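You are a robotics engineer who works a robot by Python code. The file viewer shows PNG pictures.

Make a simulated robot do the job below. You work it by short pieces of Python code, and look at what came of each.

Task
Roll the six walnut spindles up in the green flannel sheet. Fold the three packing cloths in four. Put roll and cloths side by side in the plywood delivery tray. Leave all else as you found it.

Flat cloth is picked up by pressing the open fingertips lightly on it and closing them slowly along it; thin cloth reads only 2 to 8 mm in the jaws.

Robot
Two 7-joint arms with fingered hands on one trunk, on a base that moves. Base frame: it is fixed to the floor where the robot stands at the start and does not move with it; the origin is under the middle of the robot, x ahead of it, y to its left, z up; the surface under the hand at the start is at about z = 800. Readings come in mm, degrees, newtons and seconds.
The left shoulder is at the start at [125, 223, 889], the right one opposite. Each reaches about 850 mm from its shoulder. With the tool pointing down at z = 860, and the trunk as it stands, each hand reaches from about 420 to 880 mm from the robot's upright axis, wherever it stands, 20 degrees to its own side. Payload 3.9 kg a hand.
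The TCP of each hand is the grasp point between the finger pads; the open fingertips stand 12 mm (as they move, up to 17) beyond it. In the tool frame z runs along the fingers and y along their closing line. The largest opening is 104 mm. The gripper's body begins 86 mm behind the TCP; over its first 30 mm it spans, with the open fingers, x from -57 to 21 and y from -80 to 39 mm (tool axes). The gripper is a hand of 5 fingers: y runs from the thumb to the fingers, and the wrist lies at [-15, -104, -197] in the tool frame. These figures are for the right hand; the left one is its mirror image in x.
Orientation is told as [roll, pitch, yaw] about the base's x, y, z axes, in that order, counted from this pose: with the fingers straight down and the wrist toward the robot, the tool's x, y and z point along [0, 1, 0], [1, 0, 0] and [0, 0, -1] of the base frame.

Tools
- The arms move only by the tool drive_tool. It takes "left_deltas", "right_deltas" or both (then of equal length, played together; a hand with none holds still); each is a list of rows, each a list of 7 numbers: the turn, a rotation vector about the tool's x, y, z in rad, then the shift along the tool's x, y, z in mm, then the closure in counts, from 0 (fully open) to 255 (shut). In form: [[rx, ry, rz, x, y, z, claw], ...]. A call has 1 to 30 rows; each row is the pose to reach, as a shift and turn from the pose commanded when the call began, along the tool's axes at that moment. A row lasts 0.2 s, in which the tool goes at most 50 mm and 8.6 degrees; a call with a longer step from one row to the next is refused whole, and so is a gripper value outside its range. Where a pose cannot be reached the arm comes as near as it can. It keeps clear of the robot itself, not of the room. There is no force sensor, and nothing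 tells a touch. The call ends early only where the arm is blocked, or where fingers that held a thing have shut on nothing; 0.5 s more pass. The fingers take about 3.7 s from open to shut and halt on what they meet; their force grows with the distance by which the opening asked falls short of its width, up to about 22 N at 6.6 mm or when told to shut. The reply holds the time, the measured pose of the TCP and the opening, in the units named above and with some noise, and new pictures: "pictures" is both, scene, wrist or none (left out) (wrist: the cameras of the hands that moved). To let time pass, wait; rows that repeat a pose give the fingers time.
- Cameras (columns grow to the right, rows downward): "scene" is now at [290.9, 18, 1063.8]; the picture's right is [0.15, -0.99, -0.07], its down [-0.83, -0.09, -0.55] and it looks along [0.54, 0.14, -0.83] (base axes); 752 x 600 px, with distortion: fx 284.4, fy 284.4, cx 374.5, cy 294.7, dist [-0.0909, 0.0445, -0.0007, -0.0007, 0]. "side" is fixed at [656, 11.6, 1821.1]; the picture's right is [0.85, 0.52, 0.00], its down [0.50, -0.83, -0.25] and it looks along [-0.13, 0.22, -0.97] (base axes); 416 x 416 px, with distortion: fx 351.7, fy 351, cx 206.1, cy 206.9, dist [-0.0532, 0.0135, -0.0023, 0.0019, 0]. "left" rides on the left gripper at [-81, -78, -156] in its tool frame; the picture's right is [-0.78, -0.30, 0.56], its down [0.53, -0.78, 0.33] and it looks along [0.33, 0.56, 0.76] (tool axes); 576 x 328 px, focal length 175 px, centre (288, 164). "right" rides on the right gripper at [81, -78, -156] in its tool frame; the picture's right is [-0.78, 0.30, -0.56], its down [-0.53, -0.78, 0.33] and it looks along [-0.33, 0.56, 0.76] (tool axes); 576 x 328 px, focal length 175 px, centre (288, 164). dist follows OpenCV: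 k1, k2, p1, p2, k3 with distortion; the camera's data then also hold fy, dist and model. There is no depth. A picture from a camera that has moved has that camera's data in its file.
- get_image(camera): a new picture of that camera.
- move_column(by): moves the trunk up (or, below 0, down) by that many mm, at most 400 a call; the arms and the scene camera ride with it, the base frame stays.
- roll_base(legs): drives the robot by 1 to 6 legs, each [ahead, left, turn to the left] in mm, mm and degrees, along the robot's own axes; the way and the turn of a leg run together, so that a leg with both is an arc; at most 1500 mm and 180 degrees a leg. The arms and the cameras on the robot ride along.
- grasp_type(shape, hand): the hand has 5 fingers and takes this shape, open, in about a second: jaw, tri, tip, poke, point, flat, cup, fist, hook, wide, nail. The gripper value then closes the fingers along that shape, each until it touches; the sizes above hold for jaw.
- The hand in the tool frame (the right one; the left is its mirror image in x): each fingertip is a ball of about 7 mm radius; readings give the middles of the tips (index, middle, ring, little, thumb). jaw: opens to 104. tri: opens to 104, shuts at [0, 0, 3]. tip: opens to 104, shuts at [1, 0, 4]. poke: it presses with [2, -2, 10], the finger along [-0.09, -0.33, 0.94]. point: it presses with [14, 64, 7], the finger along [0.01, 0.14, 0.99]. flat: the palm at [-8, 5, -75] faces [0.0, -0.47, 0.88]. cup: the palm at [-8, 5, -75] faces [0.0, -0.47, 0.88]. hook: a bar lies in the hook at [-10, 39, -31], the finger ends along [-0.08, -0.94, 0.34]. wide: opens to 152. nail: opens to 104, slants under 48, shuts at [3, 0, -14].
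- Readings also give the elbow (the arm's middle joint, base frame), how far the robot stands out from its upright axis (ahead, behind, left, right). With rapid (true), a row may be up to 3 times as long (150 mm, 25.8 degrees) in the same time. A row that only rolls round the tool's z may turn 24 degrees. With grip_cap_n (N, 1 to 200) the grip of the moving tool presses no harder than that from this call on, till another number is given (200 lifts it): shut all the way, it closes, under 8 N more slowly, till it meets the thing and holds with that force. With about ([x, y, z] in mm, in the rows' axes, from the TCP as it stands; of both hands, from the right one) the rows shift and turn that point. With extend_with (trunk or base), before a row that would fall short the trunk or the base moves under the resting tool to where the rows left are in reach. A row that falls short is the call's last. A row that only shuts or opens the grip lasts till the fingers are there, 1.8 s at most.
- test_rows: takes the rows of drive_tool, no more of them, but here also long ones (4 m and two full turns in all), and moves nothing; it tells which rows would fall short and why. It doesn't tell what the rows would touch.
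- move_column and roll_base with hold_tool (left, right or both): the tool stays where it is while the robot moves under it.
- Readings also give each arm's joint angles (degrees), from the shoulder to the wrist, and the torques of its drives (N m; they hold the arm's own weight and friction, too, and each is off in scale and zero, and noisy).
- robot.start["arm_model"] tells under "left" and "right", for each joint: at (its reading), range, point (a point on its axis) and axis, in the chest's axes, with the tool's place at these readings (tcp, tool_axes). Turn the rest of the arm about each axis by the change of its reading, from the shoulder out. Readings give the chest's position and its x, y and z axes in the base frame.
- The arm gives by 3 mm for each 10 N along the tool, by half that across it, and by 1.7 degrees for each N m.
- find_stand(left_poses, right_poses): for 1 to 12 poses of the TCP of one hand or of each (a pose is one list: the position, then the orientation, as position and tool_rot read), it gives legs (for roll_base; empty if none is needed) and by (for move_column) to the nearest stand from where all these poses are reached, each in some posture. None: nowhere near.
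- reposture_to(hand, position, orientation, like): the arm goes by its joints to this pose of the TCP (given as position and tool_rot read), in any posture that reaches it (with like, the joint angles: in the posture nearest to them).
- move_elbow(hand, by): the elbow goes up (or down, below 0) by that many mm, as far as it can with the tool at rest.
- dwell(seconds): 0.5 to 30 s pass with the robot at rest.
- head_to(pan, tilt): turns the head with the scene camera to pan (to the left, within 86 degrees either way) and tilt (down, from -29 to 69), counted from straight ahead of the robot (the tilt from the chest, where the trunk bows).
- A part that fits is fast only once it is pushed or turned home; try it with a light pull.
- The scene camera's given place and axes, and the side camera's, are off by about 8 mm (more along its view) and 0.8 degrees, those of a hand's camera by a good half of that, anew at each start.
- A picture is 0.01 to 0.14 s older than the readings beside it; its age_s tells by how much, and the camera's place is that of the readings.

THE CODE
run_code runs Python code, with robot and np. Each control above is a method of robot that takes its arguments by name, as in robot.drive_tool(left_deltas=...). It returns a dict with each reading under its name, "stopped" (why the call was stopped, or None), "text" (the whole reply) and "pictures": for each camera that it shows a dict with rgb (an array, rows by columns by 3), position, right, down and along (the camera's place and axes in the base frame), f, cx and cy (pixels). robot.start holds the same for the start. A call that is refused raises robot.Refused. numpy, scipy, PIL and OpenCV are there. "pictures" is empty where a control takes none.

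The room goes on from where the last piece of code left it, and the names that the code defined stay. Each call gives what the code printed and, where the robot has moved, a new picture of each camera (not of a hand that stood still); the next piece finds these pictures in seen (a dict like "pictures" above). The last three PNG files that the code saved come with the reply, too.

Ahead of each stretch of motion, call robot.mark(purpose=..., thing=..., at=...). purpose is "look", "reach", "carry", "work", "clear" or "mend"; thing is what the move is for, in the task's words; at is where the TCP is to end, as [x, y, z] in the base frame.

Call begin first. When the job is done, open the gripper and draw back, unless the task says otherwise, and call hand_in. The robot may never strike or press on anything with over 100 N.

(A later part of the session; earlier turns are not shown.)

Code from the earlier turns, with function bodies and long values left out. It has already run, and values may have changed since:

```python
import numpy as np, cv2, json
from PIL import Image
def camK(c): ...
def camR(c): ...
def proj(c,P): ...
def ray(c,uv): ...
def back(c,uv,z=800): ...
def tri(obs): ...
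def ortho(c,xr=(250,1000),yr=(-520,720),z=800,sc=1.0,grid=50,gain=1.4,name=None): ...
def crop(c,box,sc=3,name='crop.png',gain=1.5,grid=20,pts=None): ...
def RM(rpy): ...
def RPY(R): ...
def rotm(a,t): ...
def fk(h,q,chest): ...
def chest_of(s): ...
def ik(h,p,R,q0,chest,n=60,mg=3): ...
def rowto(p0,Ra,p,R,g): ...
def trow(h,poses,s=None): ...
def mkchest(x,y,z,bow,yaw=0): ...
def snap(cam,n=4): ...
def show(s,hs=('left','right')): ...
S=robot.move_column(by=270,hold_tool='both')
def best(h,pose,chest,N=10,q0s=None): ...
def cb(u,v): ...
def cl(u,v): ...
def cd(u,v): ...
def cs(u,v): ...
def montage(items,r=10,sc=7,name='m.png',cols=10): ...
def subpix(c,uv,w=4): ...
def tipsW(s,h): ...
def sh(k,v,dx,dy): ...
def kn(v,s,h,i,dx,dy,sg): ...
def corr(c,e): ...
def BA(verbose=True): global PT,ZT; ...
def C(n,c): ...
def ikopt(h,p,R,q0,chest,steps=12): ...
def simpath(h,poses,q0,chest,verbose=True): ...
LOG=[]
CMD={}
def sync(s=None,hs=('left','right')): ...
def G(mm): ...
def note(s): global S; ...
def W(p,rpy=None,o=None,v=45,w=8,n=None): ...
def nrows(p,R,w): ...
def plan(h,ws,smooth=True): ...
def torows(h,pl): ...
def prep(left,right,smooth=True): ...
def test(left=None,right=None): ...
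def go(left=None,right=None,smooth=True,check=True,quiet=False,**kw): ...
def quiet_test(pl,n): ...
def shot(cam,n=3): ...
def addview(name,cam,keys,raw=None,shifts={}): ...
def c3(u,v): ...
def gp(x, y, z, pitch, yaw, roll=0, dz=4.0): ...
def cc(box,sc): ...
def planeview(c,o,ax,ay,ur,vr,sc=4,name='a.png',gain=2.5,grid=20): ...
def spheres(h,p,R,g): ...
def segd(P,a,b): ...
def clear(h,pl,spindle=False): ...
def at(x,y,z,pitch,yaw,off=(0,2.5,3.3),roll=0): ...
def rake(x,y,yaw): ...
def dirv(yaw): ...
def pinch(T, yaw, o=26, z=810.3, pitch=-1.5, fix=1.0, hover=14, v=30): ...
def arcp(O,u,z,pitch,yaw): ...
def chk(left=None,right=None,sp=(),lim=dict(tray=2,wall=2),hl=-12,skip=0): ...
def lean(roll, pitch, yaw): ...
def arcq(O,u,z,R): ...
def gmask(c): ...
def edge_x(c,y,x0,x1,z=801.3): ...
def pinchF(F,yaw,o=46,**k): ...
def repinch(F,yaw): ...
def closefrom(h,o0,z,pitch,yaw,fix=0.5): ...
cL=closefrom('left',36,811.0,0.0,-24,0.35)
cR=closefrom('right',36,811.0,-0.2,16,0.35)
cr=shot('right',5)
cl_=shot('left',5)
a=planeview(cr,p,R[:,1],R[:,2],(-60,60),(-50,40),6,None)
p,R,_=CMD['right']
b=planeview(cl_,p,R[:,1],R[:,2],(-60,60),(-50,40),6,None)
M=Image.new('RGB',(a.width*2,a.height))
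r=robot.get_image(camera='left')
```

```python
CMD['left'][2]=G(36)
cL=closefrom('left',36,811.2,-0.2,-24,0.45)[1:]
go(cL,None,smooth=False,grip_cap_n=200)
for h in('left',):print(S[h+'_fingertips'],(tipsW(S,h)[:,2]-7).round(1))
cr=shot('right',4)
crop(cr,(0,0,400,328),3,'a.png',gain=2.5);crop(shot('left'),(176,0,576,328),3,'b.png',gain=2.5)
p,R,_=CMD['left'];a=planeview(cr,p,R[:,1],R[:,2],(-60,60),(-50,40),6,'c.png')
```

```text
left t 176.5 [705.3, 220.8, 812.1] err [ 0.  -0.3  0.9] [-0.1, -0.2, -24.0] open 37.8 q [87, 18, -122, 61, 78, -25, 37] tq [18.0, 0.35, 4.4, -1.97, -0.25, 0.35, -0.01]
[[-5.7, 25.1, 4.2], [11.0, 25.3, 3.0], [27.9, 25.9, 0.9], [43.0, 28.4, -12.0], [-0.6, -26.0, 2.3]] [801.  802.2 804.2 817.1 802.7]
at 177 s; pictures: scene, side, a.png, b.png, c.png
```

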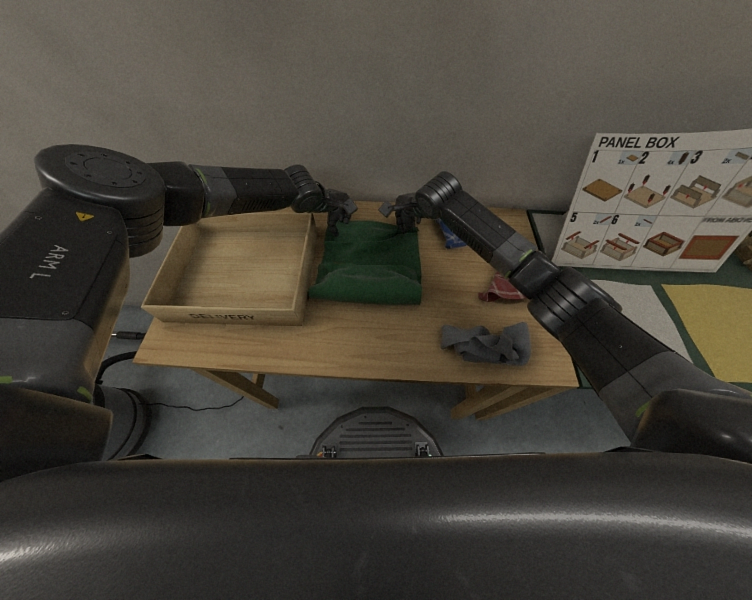

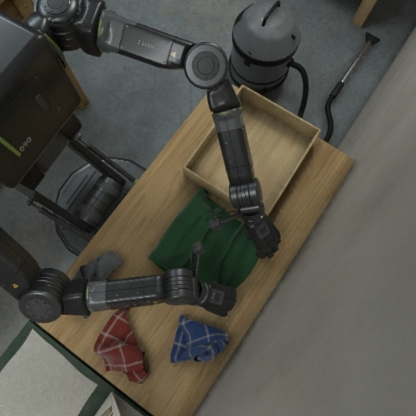

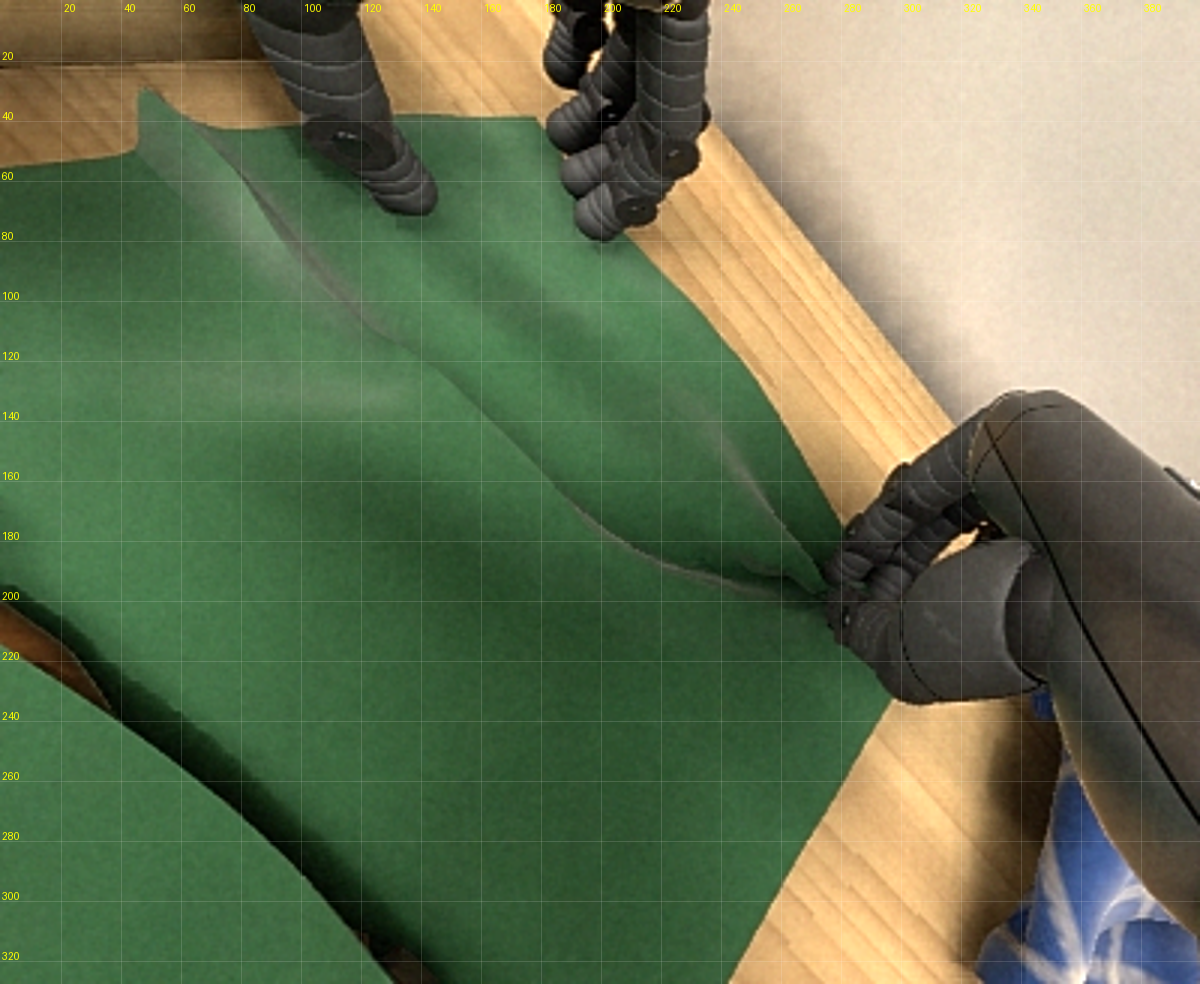

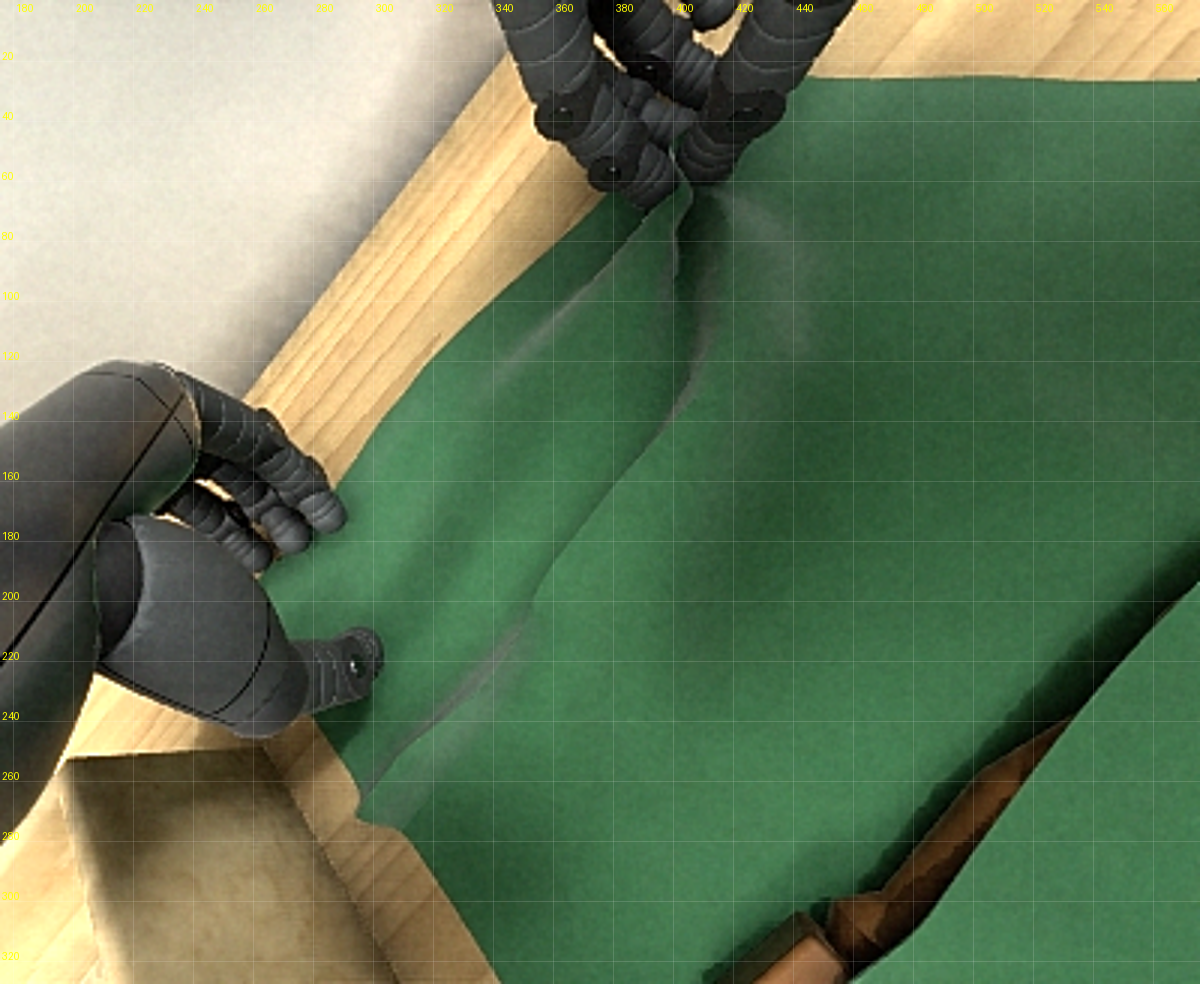

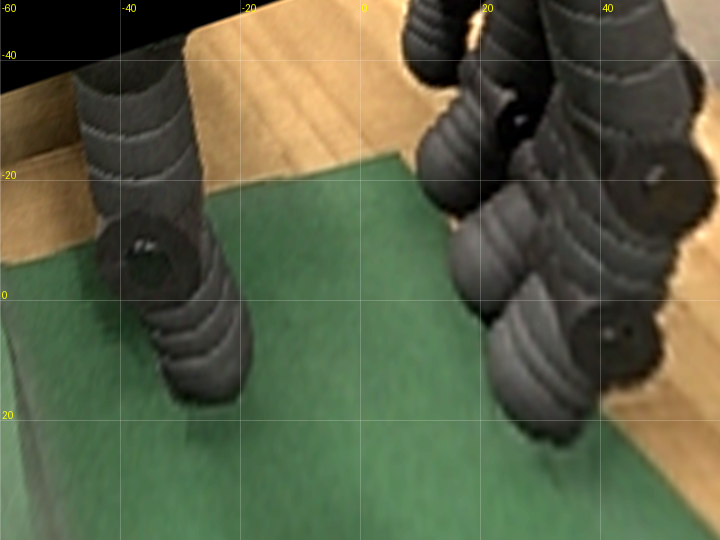

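```python
dL,cL=pinchF((729,210),-24,z=811.2,pitch=-0.6,fix=0.45,hover=7,v=12)
robot.mark(purpose='mend',thing='far edge of the flannel sheet',at=list(cL[-1]['p']))
CMD['left'][2]=G(40)
go([W(CMD['left'][0]+[0,0,7],o=44,n=1),dict(dL[0],n=2),dict(dL[1],n=2)],None,smooth=False,grip_cap_n=200)
print(S['left_fingertips'],(tipsW(S,'left')[:,2]-7).round(1))
go(cL[:3],None,smooth=False)
print(S['left_fingertips'],(tipsW(S,'left')[:,2]-7).round(1))
if S['left_opening']<35 and not S['stopped']:
    go(cL[3:],None,smooth=False)
    print(S['left_fingertips'],(tipsW(S,'left')[:,2]-7).round(1))
cr=shot('right',4)
crop(cr,(0,0,400,328),3,'a.png',gain=2.5);crop(shot('left'),(176,0,576,328),3,'b.png',gain=2.5)
```

```text
left t 177.8 [701.5, 222.5, 812.1] err [0.4 0.1 0.9] [0.2, -0.7, -24.1] open 46.3 q [87, 19, -122, 64, 74, -25, 40] tq [17.89, 0.19, 5.04, -1.88, -0.28, 0.58, 0.07]
[[-6.0, 30.6, 3.7], [11.5, 30.2, 3.8], [27.0, 30.2, 0.0], [42.3, 33.3, -12.3], [-0.2, -30.8, 3.2]] [801.8 801.7 805.6 818.  801.5]
left t 179.1 [700.2, 222.4, 811.4] err [-0.2 -0.3  0.2] [0.2, -0.6, -24.1] open 20.9 q [87, 19, -122, 64, 74, -25, 41] tq [18.87, 0.7, 4.85, -1.79, -0.1, 0.26, -0.04]
[[-6.6, 14.9, 3.1], [11.4, 17.5, 2.7], [28.0, 14.2, 0.4], [42.6, 16.0, -12.2], [-0.4, -13.0, 2.1]] [801.4 801.9 804.2 816.9 802.2]
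left t 181.9 [698.6, 223.4, 811.6] err [-0.3 -0.   0.4] [0.1, -0.7, -24.1] open 7.2 q [87, 19, -122, 64, 73, -25, 41] tq [18.44, 0.42, 4.59, -1.38, -0.24, 0.28, 0.04]
[[-5.8, 12.0, 3.2], [10.8, 6.5, 2.4], [27.3, 6.2, -0.5], [42.9, 7.9, -12.1], [-1.9, -0.5, -0.6]] [801.5 802.3 805.2 816.9 805.2]
at 182 s; pictures: scene, left, side, a.png, b.png
```

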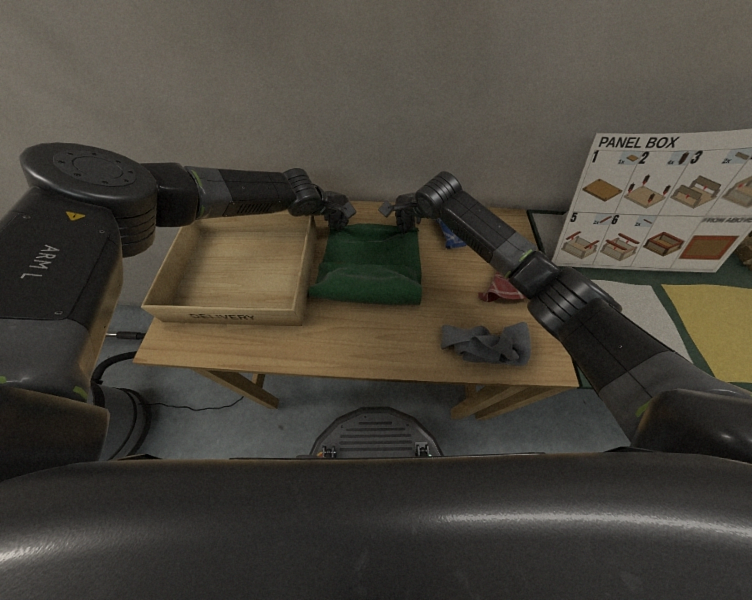

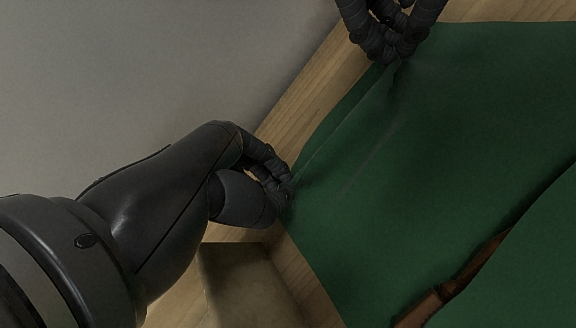

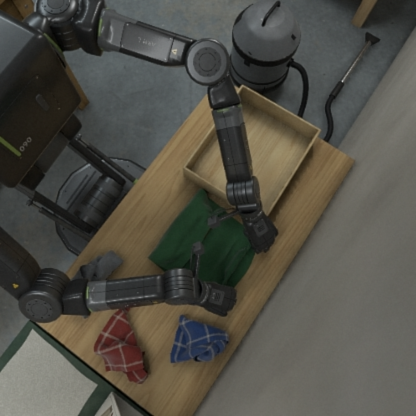

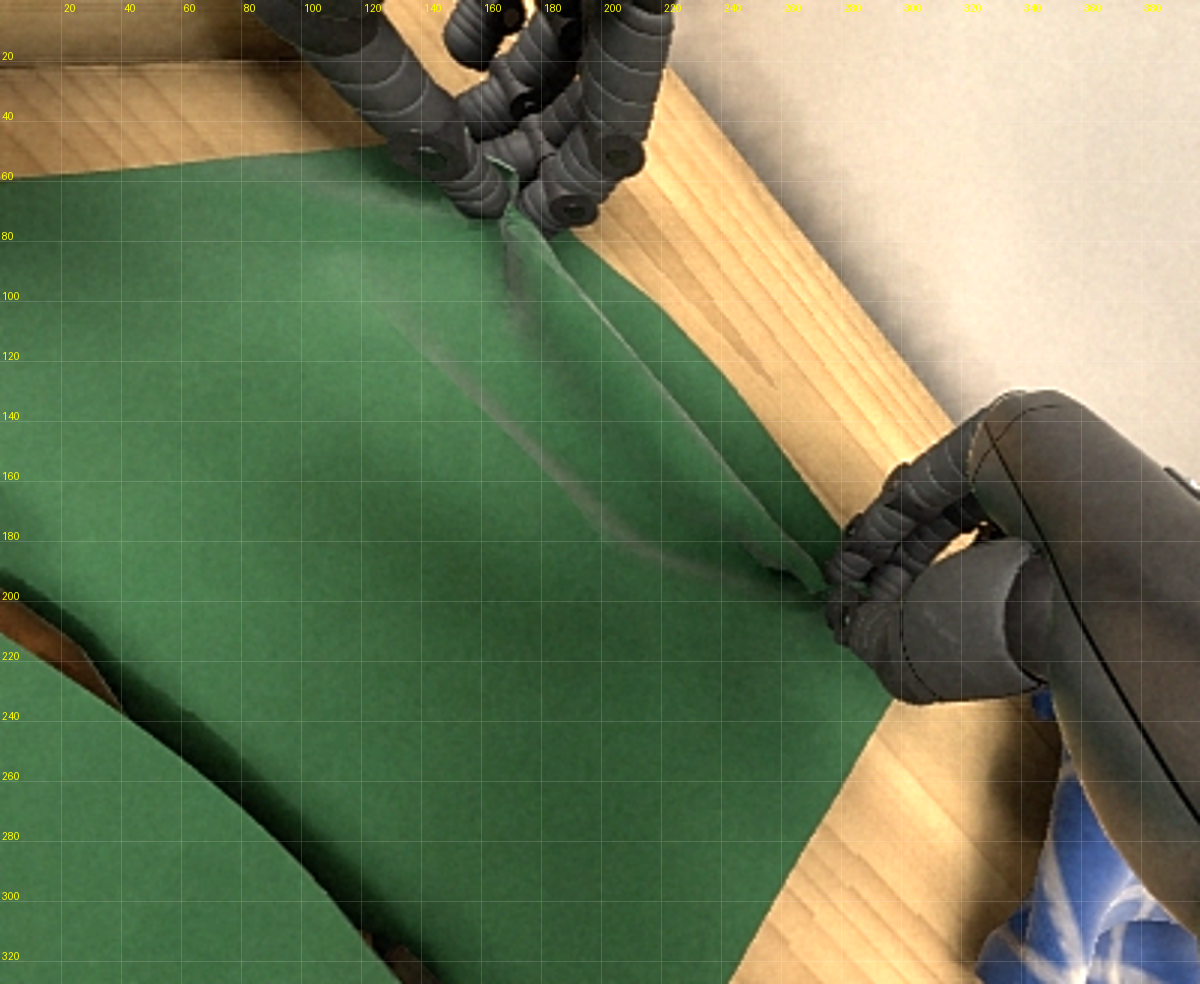

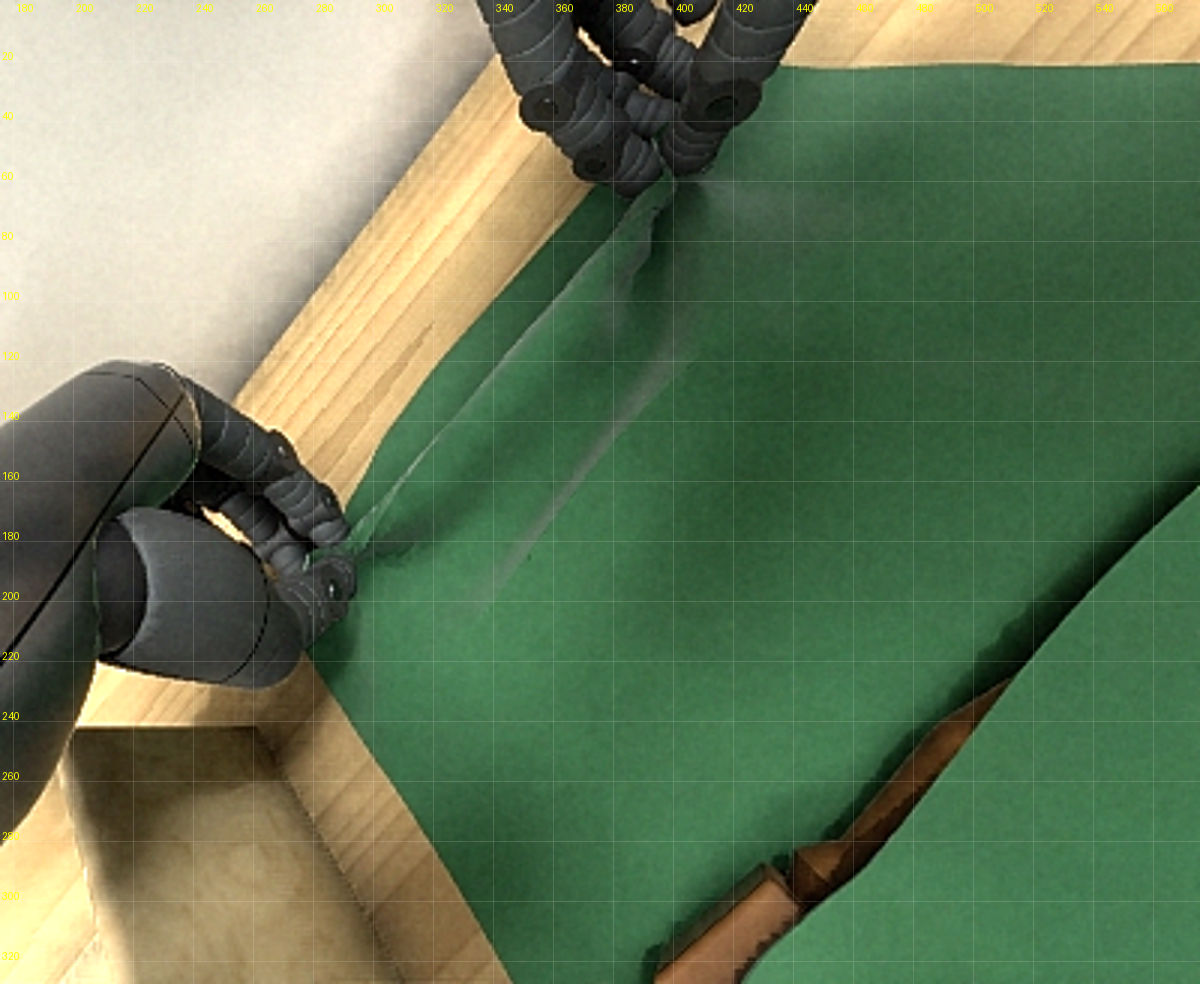

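```python
cr=shot('right',4);cl_=shot('left',4);cs_=shot('scene',4);cd_=shot('side',4)
ims=[ortho(c,xr=(440,760),yr=(-20,310),z=z,sc=2.1,name=None,grid=20,gain=2) for c,z in((cr,818),(cl_,818),(cs_,802),(cd_,820))]
M=Image.new('RGB',(ims[0].width*2,ims[0].height*2))
for i,I in enumerate(ims):M.paste(I,(I.width*(i%2),I.height*(i//2)))
M.save('a.png')
```

```text
at 182 s; pictures: a.png
```

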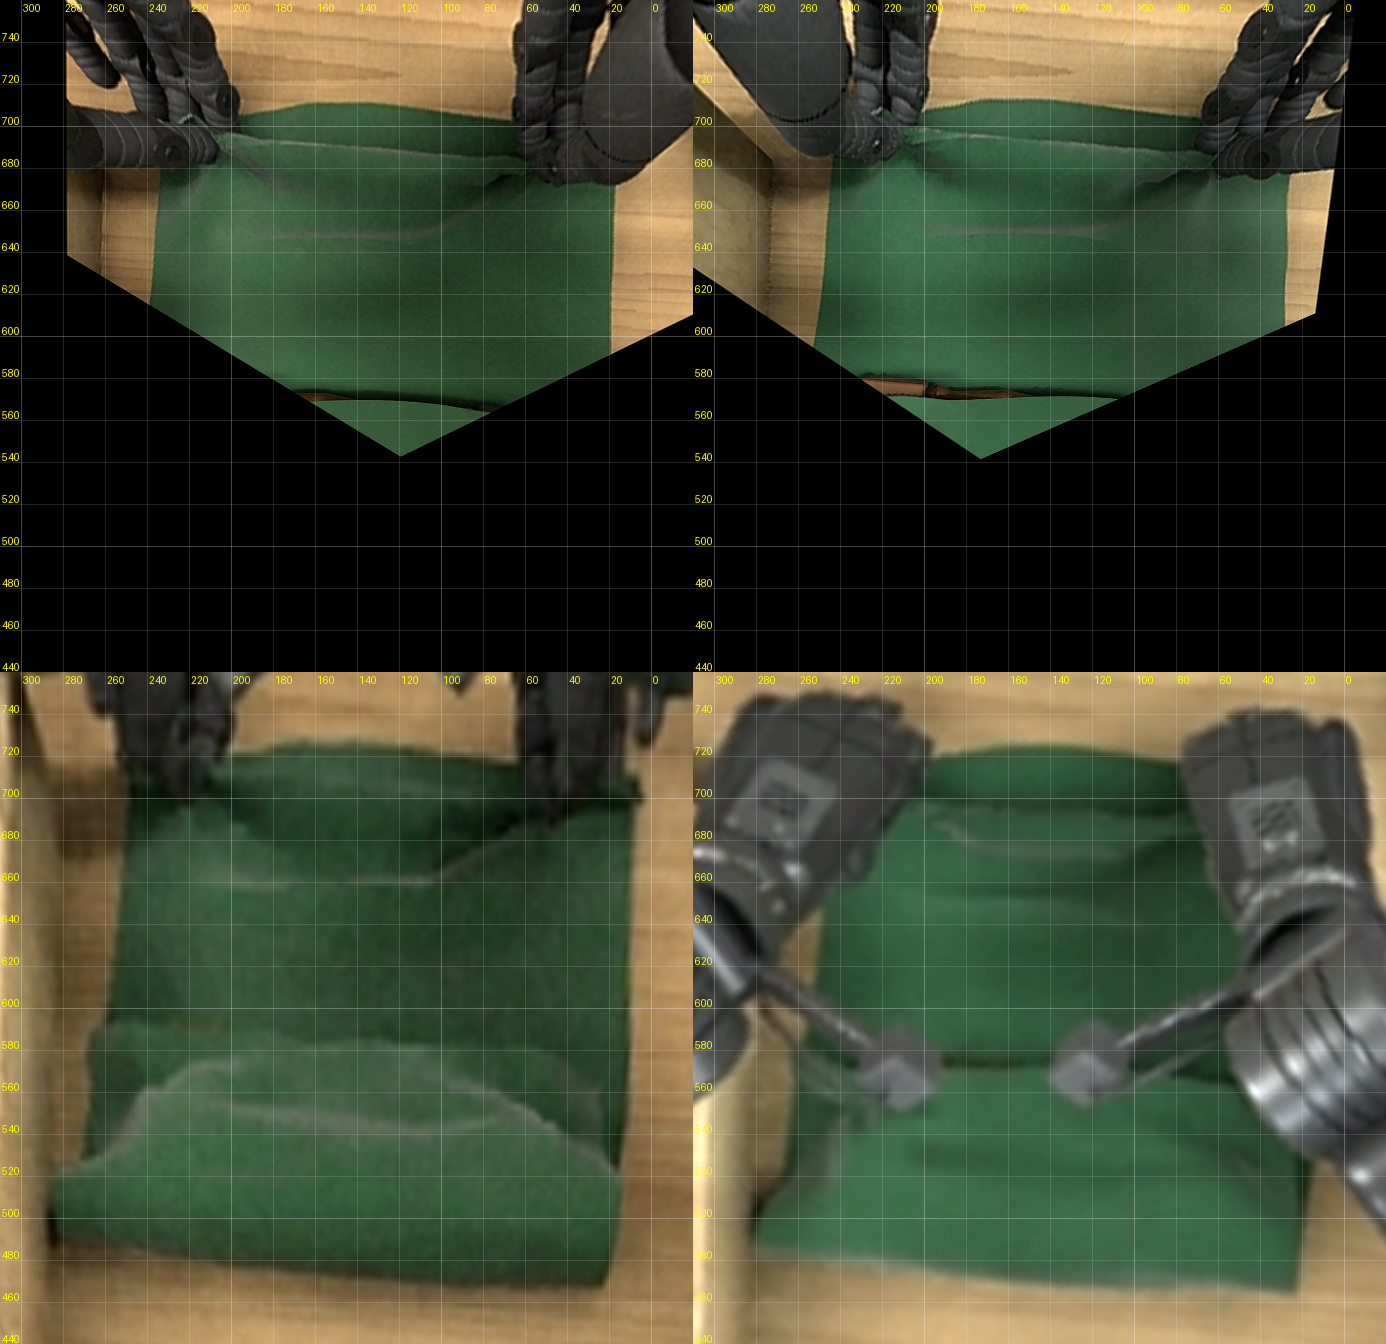

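```python
OL=np.array([483.,238]);OR=np.array([469.5,65])
def inv(O,yaw0,yaw1,dL):
    ws=[]
    def pt(c,r,a): return c[0]+(r+dL)*np.cos(np.radians(a)),c[1]+(r+dL)*np.sin(np.radians(a))
    pts=[(pt((74,801),143,9),-1,2),(pt((74,801),143,30),-4,3),(pt((74,801),143,55),-8,3),(pt((74,801),143,80),-12,3),(pt((75,820),124,108),-16,3),(pt((75,820),124,135),-21,3),
         (pt((38,839),84,158),-27,3),(pt((38,839),84,176),-32,2),(pt((-2,839),45,203),-35,2)]
    for i,((u,z),pi,n) in enumerate(pts):
        ya=yaw0+(yaw1-yaw0)*min(1,i/5)
        ws.append(W(*arcp(O,u,z,pi,ya),n=n))
    return ws
sync()
wL=inv(OL,-24,-32,0);wR=inv(OR,16,20,8)
for a,b in zip(wL,wR):print(a['p'].round(),b['p'].round())
if chk(wL,wR):
    robot.mark(purpose='work',thing='flannel sheet round the spindles',at=list(wL[5]['p']))
    go(wL[:6],wR[:6],grip_cap_n=200)
    crop(shot('right'),(0,0,400,328),3,'a.png',gain=2.5);crop(shot('left'),(176,0,576,328),3,'b.png',gain=2.5)
```

```text
[695. 222. 827.] [689.  47. 828.]
[677. 224. 876.] [671.  48. 880.]
[635. 227. 921.] [626.  51. 928.]
[578. 232. 945.] [566.  56. 953.]
[516. 237. 940.] [500.  61. 948.]
[467. 241. 910.] [447.  65. 916.]
[440. 243. 872.] [418.  67. 875.]
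[434. 244. 846.] [412.  68. 847.]
[436. 244. 823.] [415.  67. 819.]
left {'tray': (-0.7, 24), 'wall': (74.7, 1), 'table': (3.8, 1)}
right {'tray': (179.5, 1), 'wall': (71.2, 1), 'table': (3.8, 1)}
hands 9 
24 rows: every row is in reach
CLEARANCE FAILS
at 182 s; pictures: scene, side
```

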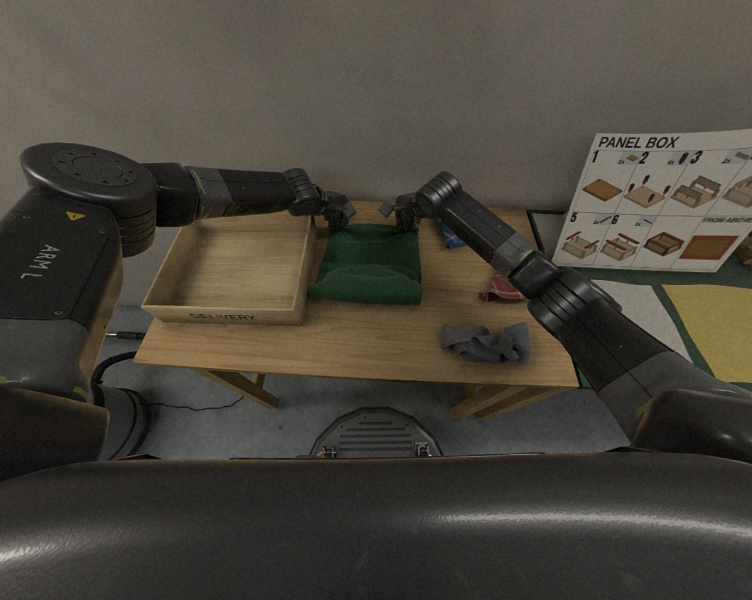

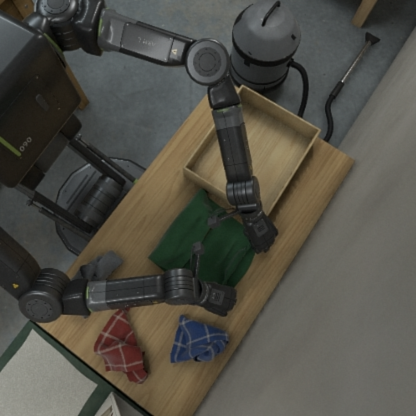

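```python
OL=np.array([483.,232]);OR=np.array([469.5,59])
wL=inv(OL,-24,-30,0);wR=inv(OR,16,20,8)
if chk(wL,wR):
    robot.mark(purpose='work',thing='flannel sheet round the spindles',at=list(wL[5]['p']))
    go(wL[:6],wR[:6],grip_cap_n=200)
    crop(shot('right'),(0,0,400,328),3,'a.png',gain=2.5);crop(shot('left'),(176,0,576,328),3,'b.png',gain=2.5)
    ortho(shot('side'),xr=(380,700),yr=(-20,310),z=820,sc=3,name='c.png',grid=20,gain=2)
```

```text
left {'tray': (4.5, 24), 'wall': (74.6, 1), 'table': (3.8, 1)}
right {'tray': (180.8, 1), 'wall': (71.1, 1), 'table': (3.8, 1)}
hands 9 
24 rows: every row is in reach
left t 186.6 [466.4, 235.4, 908.1] err [-0.4  0.4 -1.8] [0.0, -20.9, -29.8] open 3.2 q [80, 56, -112, 135, 0, -51, 86] tq [11.79, 0.77, 5.96, 1.49, -0.77, 0.18, -0.01]
right t 186.6 [447.4, 59.3, 914.0] err [-0.   0.2 -1.5] [0.0, -20.8, 20.1] open 0.7 q [28, 39, -58, 139, 0, -76, 54] tq [11.82, 2.83, 4.02, 5.61, -0.78, 0.82, -0.05]
at 187 s; pictures: scene, right, left, side, a.png, b.png, c.png
```

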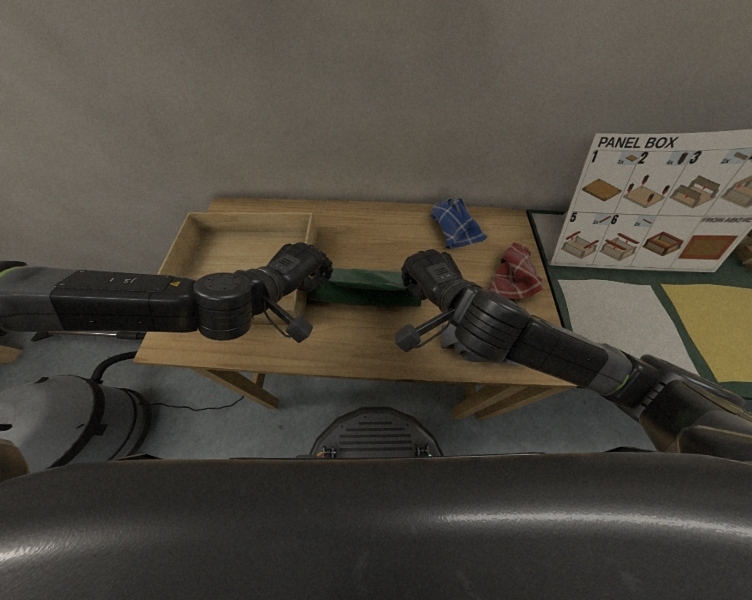

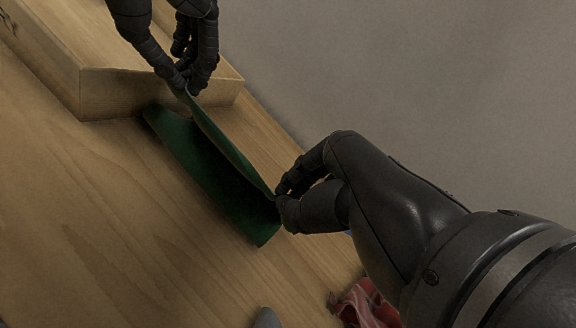

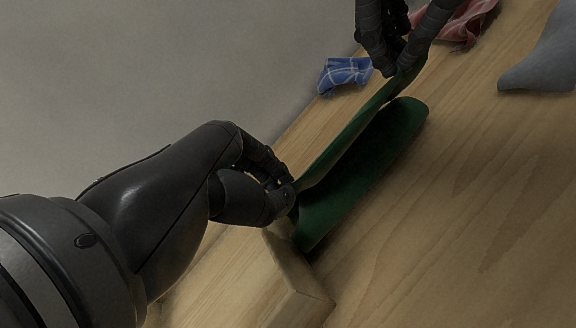

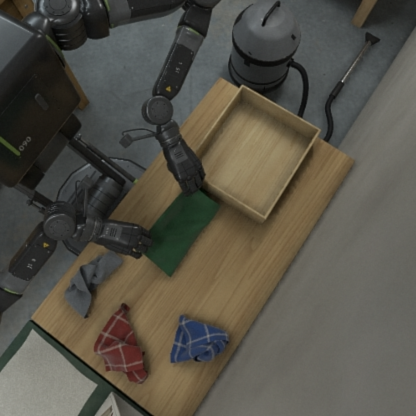

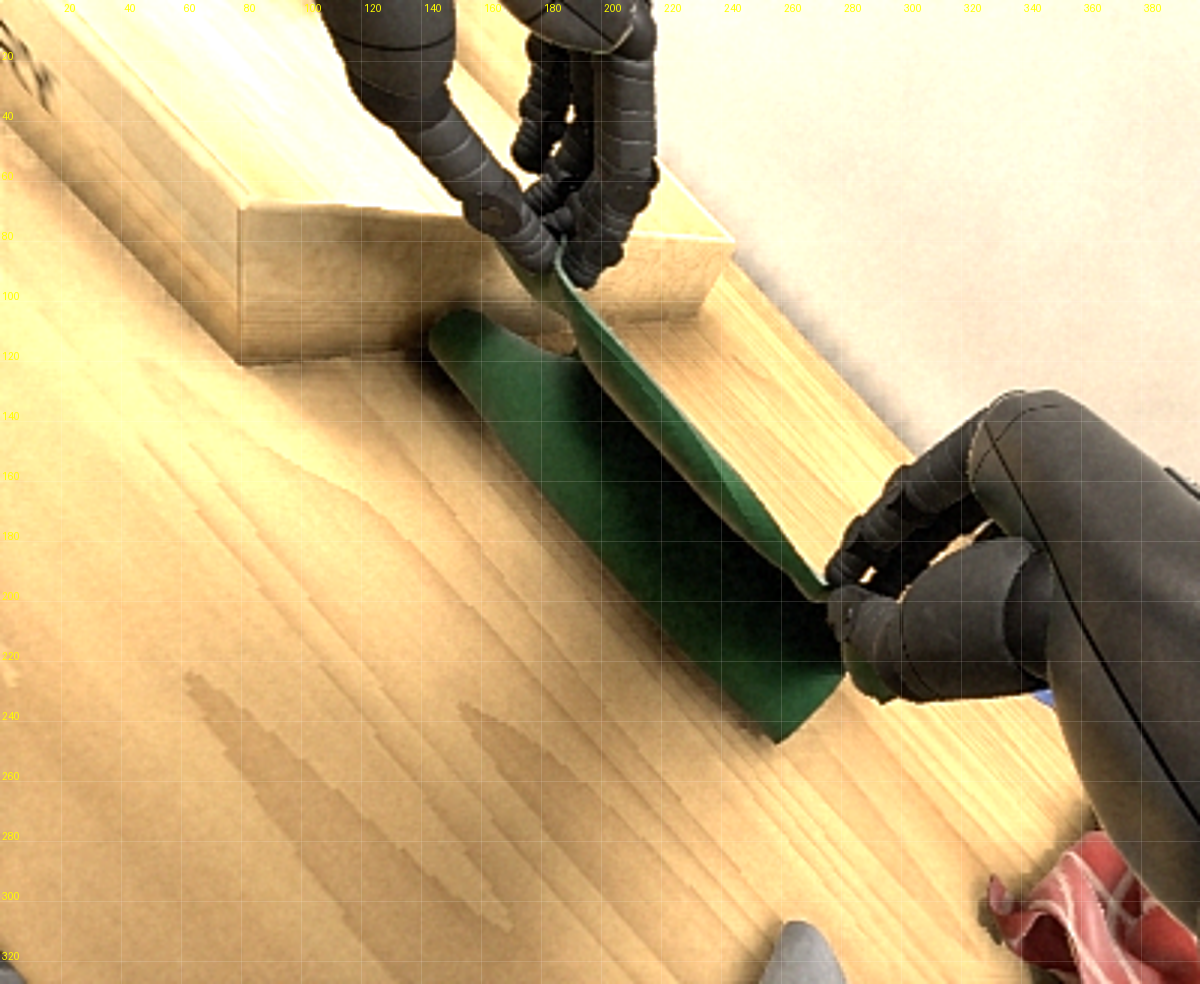

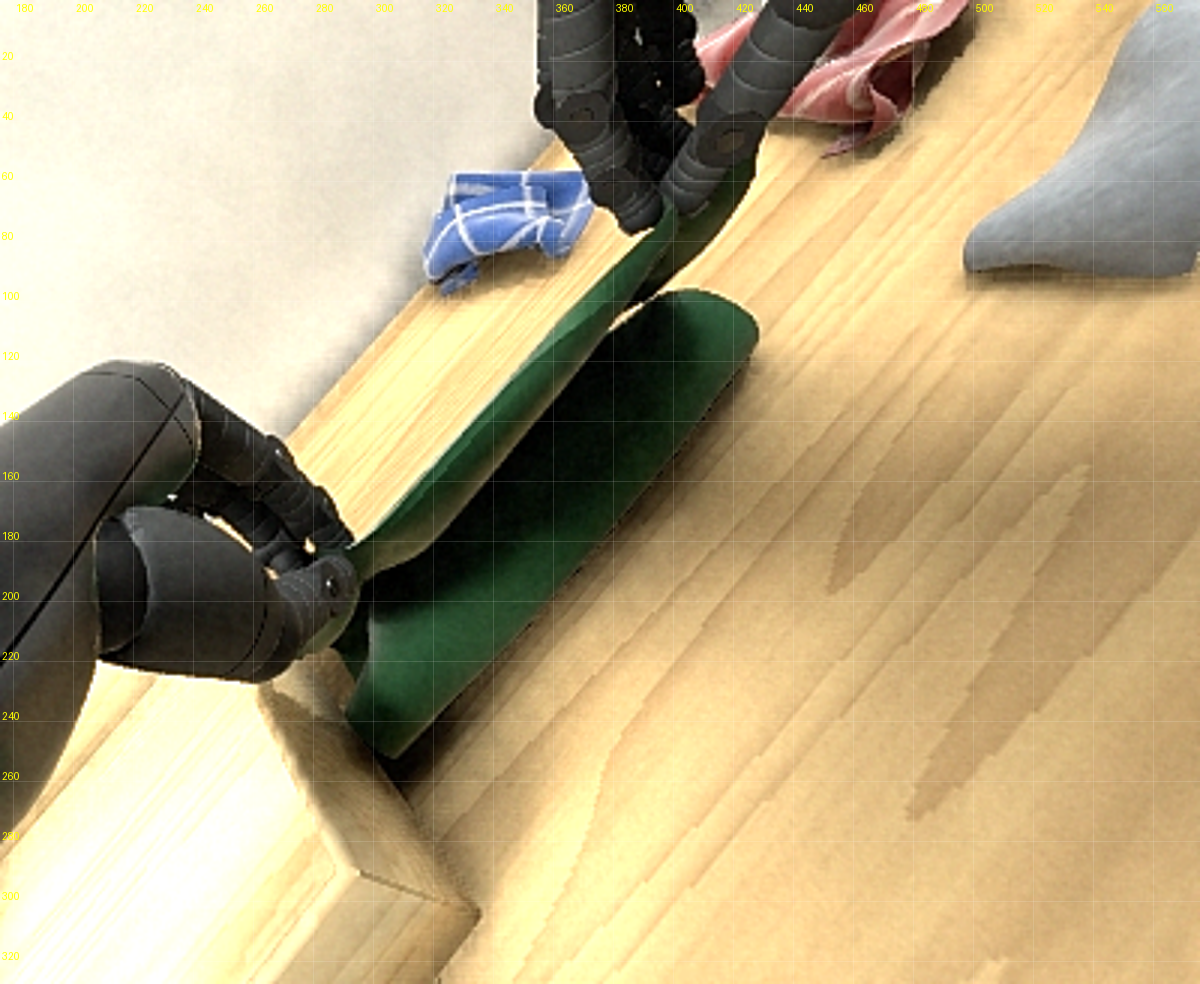

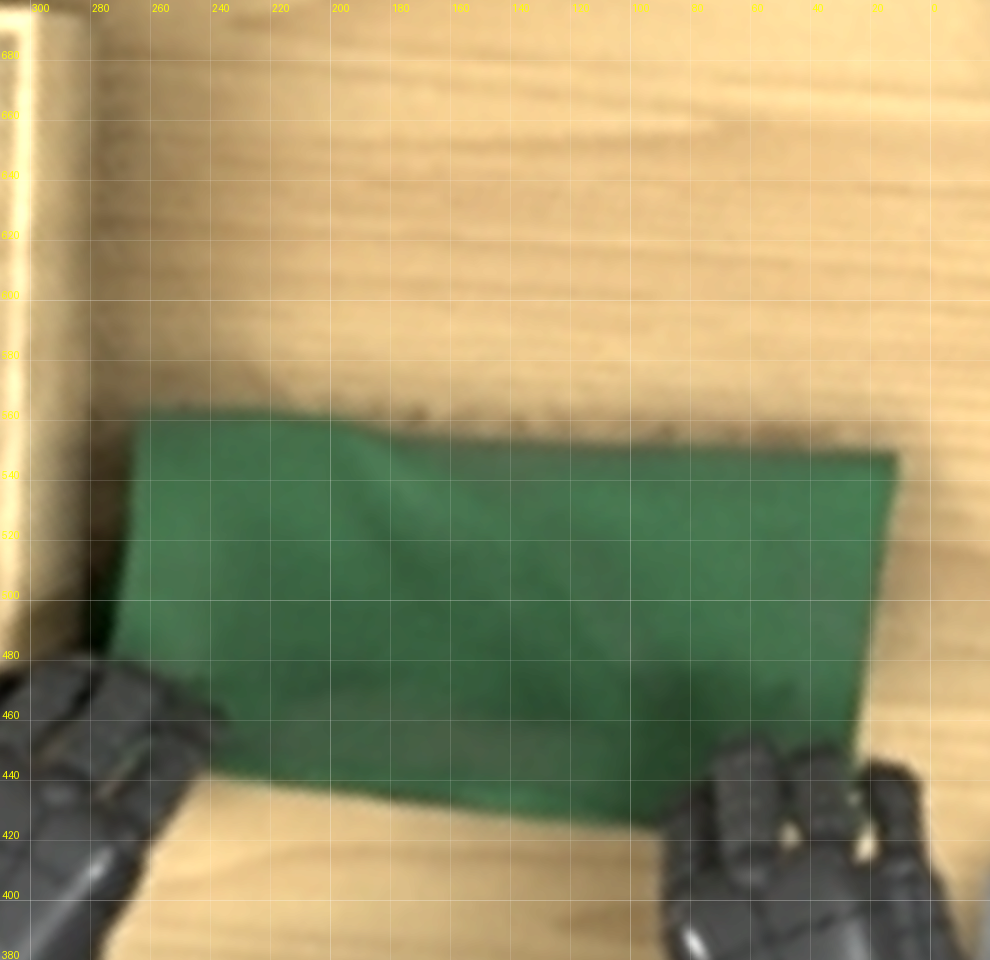

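```python
robot.mark(purpose='work',thing='flannel sheet round the spindles',at=list(wL[-1]['p']))
go(wL[6:],wR[6:])
cr=shot('right');cl_=shot('left')
crop(cr,(0,0,400,328),3,'a.png',gain=2.5);crop(cl_,(176,0,576,328),3,'b.png',gain=2.5)
ortho(shot('side'),xr=(340,620),yr=(-20,310),z=820,sc=3,name='c.png',grid=20,gain=2)
```

```text
left t 188.4 [435.0, 236.0, 822.0] err [-0.8 -1.6 -0.6] [0.3, -35.0, -30.1] open 3.2 q [53, 56, -112, 124, -50, -52, 109] tq [8.48, 5.35, 3.49, 2.32, -0.47, -0.38, 0.12]
right t 188.4 [413.9, 61.0, 818.6] err [-0.8 -0.5 -0.8] [-0.1, -35.0, 20.1] open 0.7 q [6, 42, -64, 126, -46, -51, 76] tq [6.24, 3.18, 2.71, 8.6, -0.79, 0.35, -0.12]
at 189 s; pictures: scene, right, left, side, a.png, b.png, c.png
```

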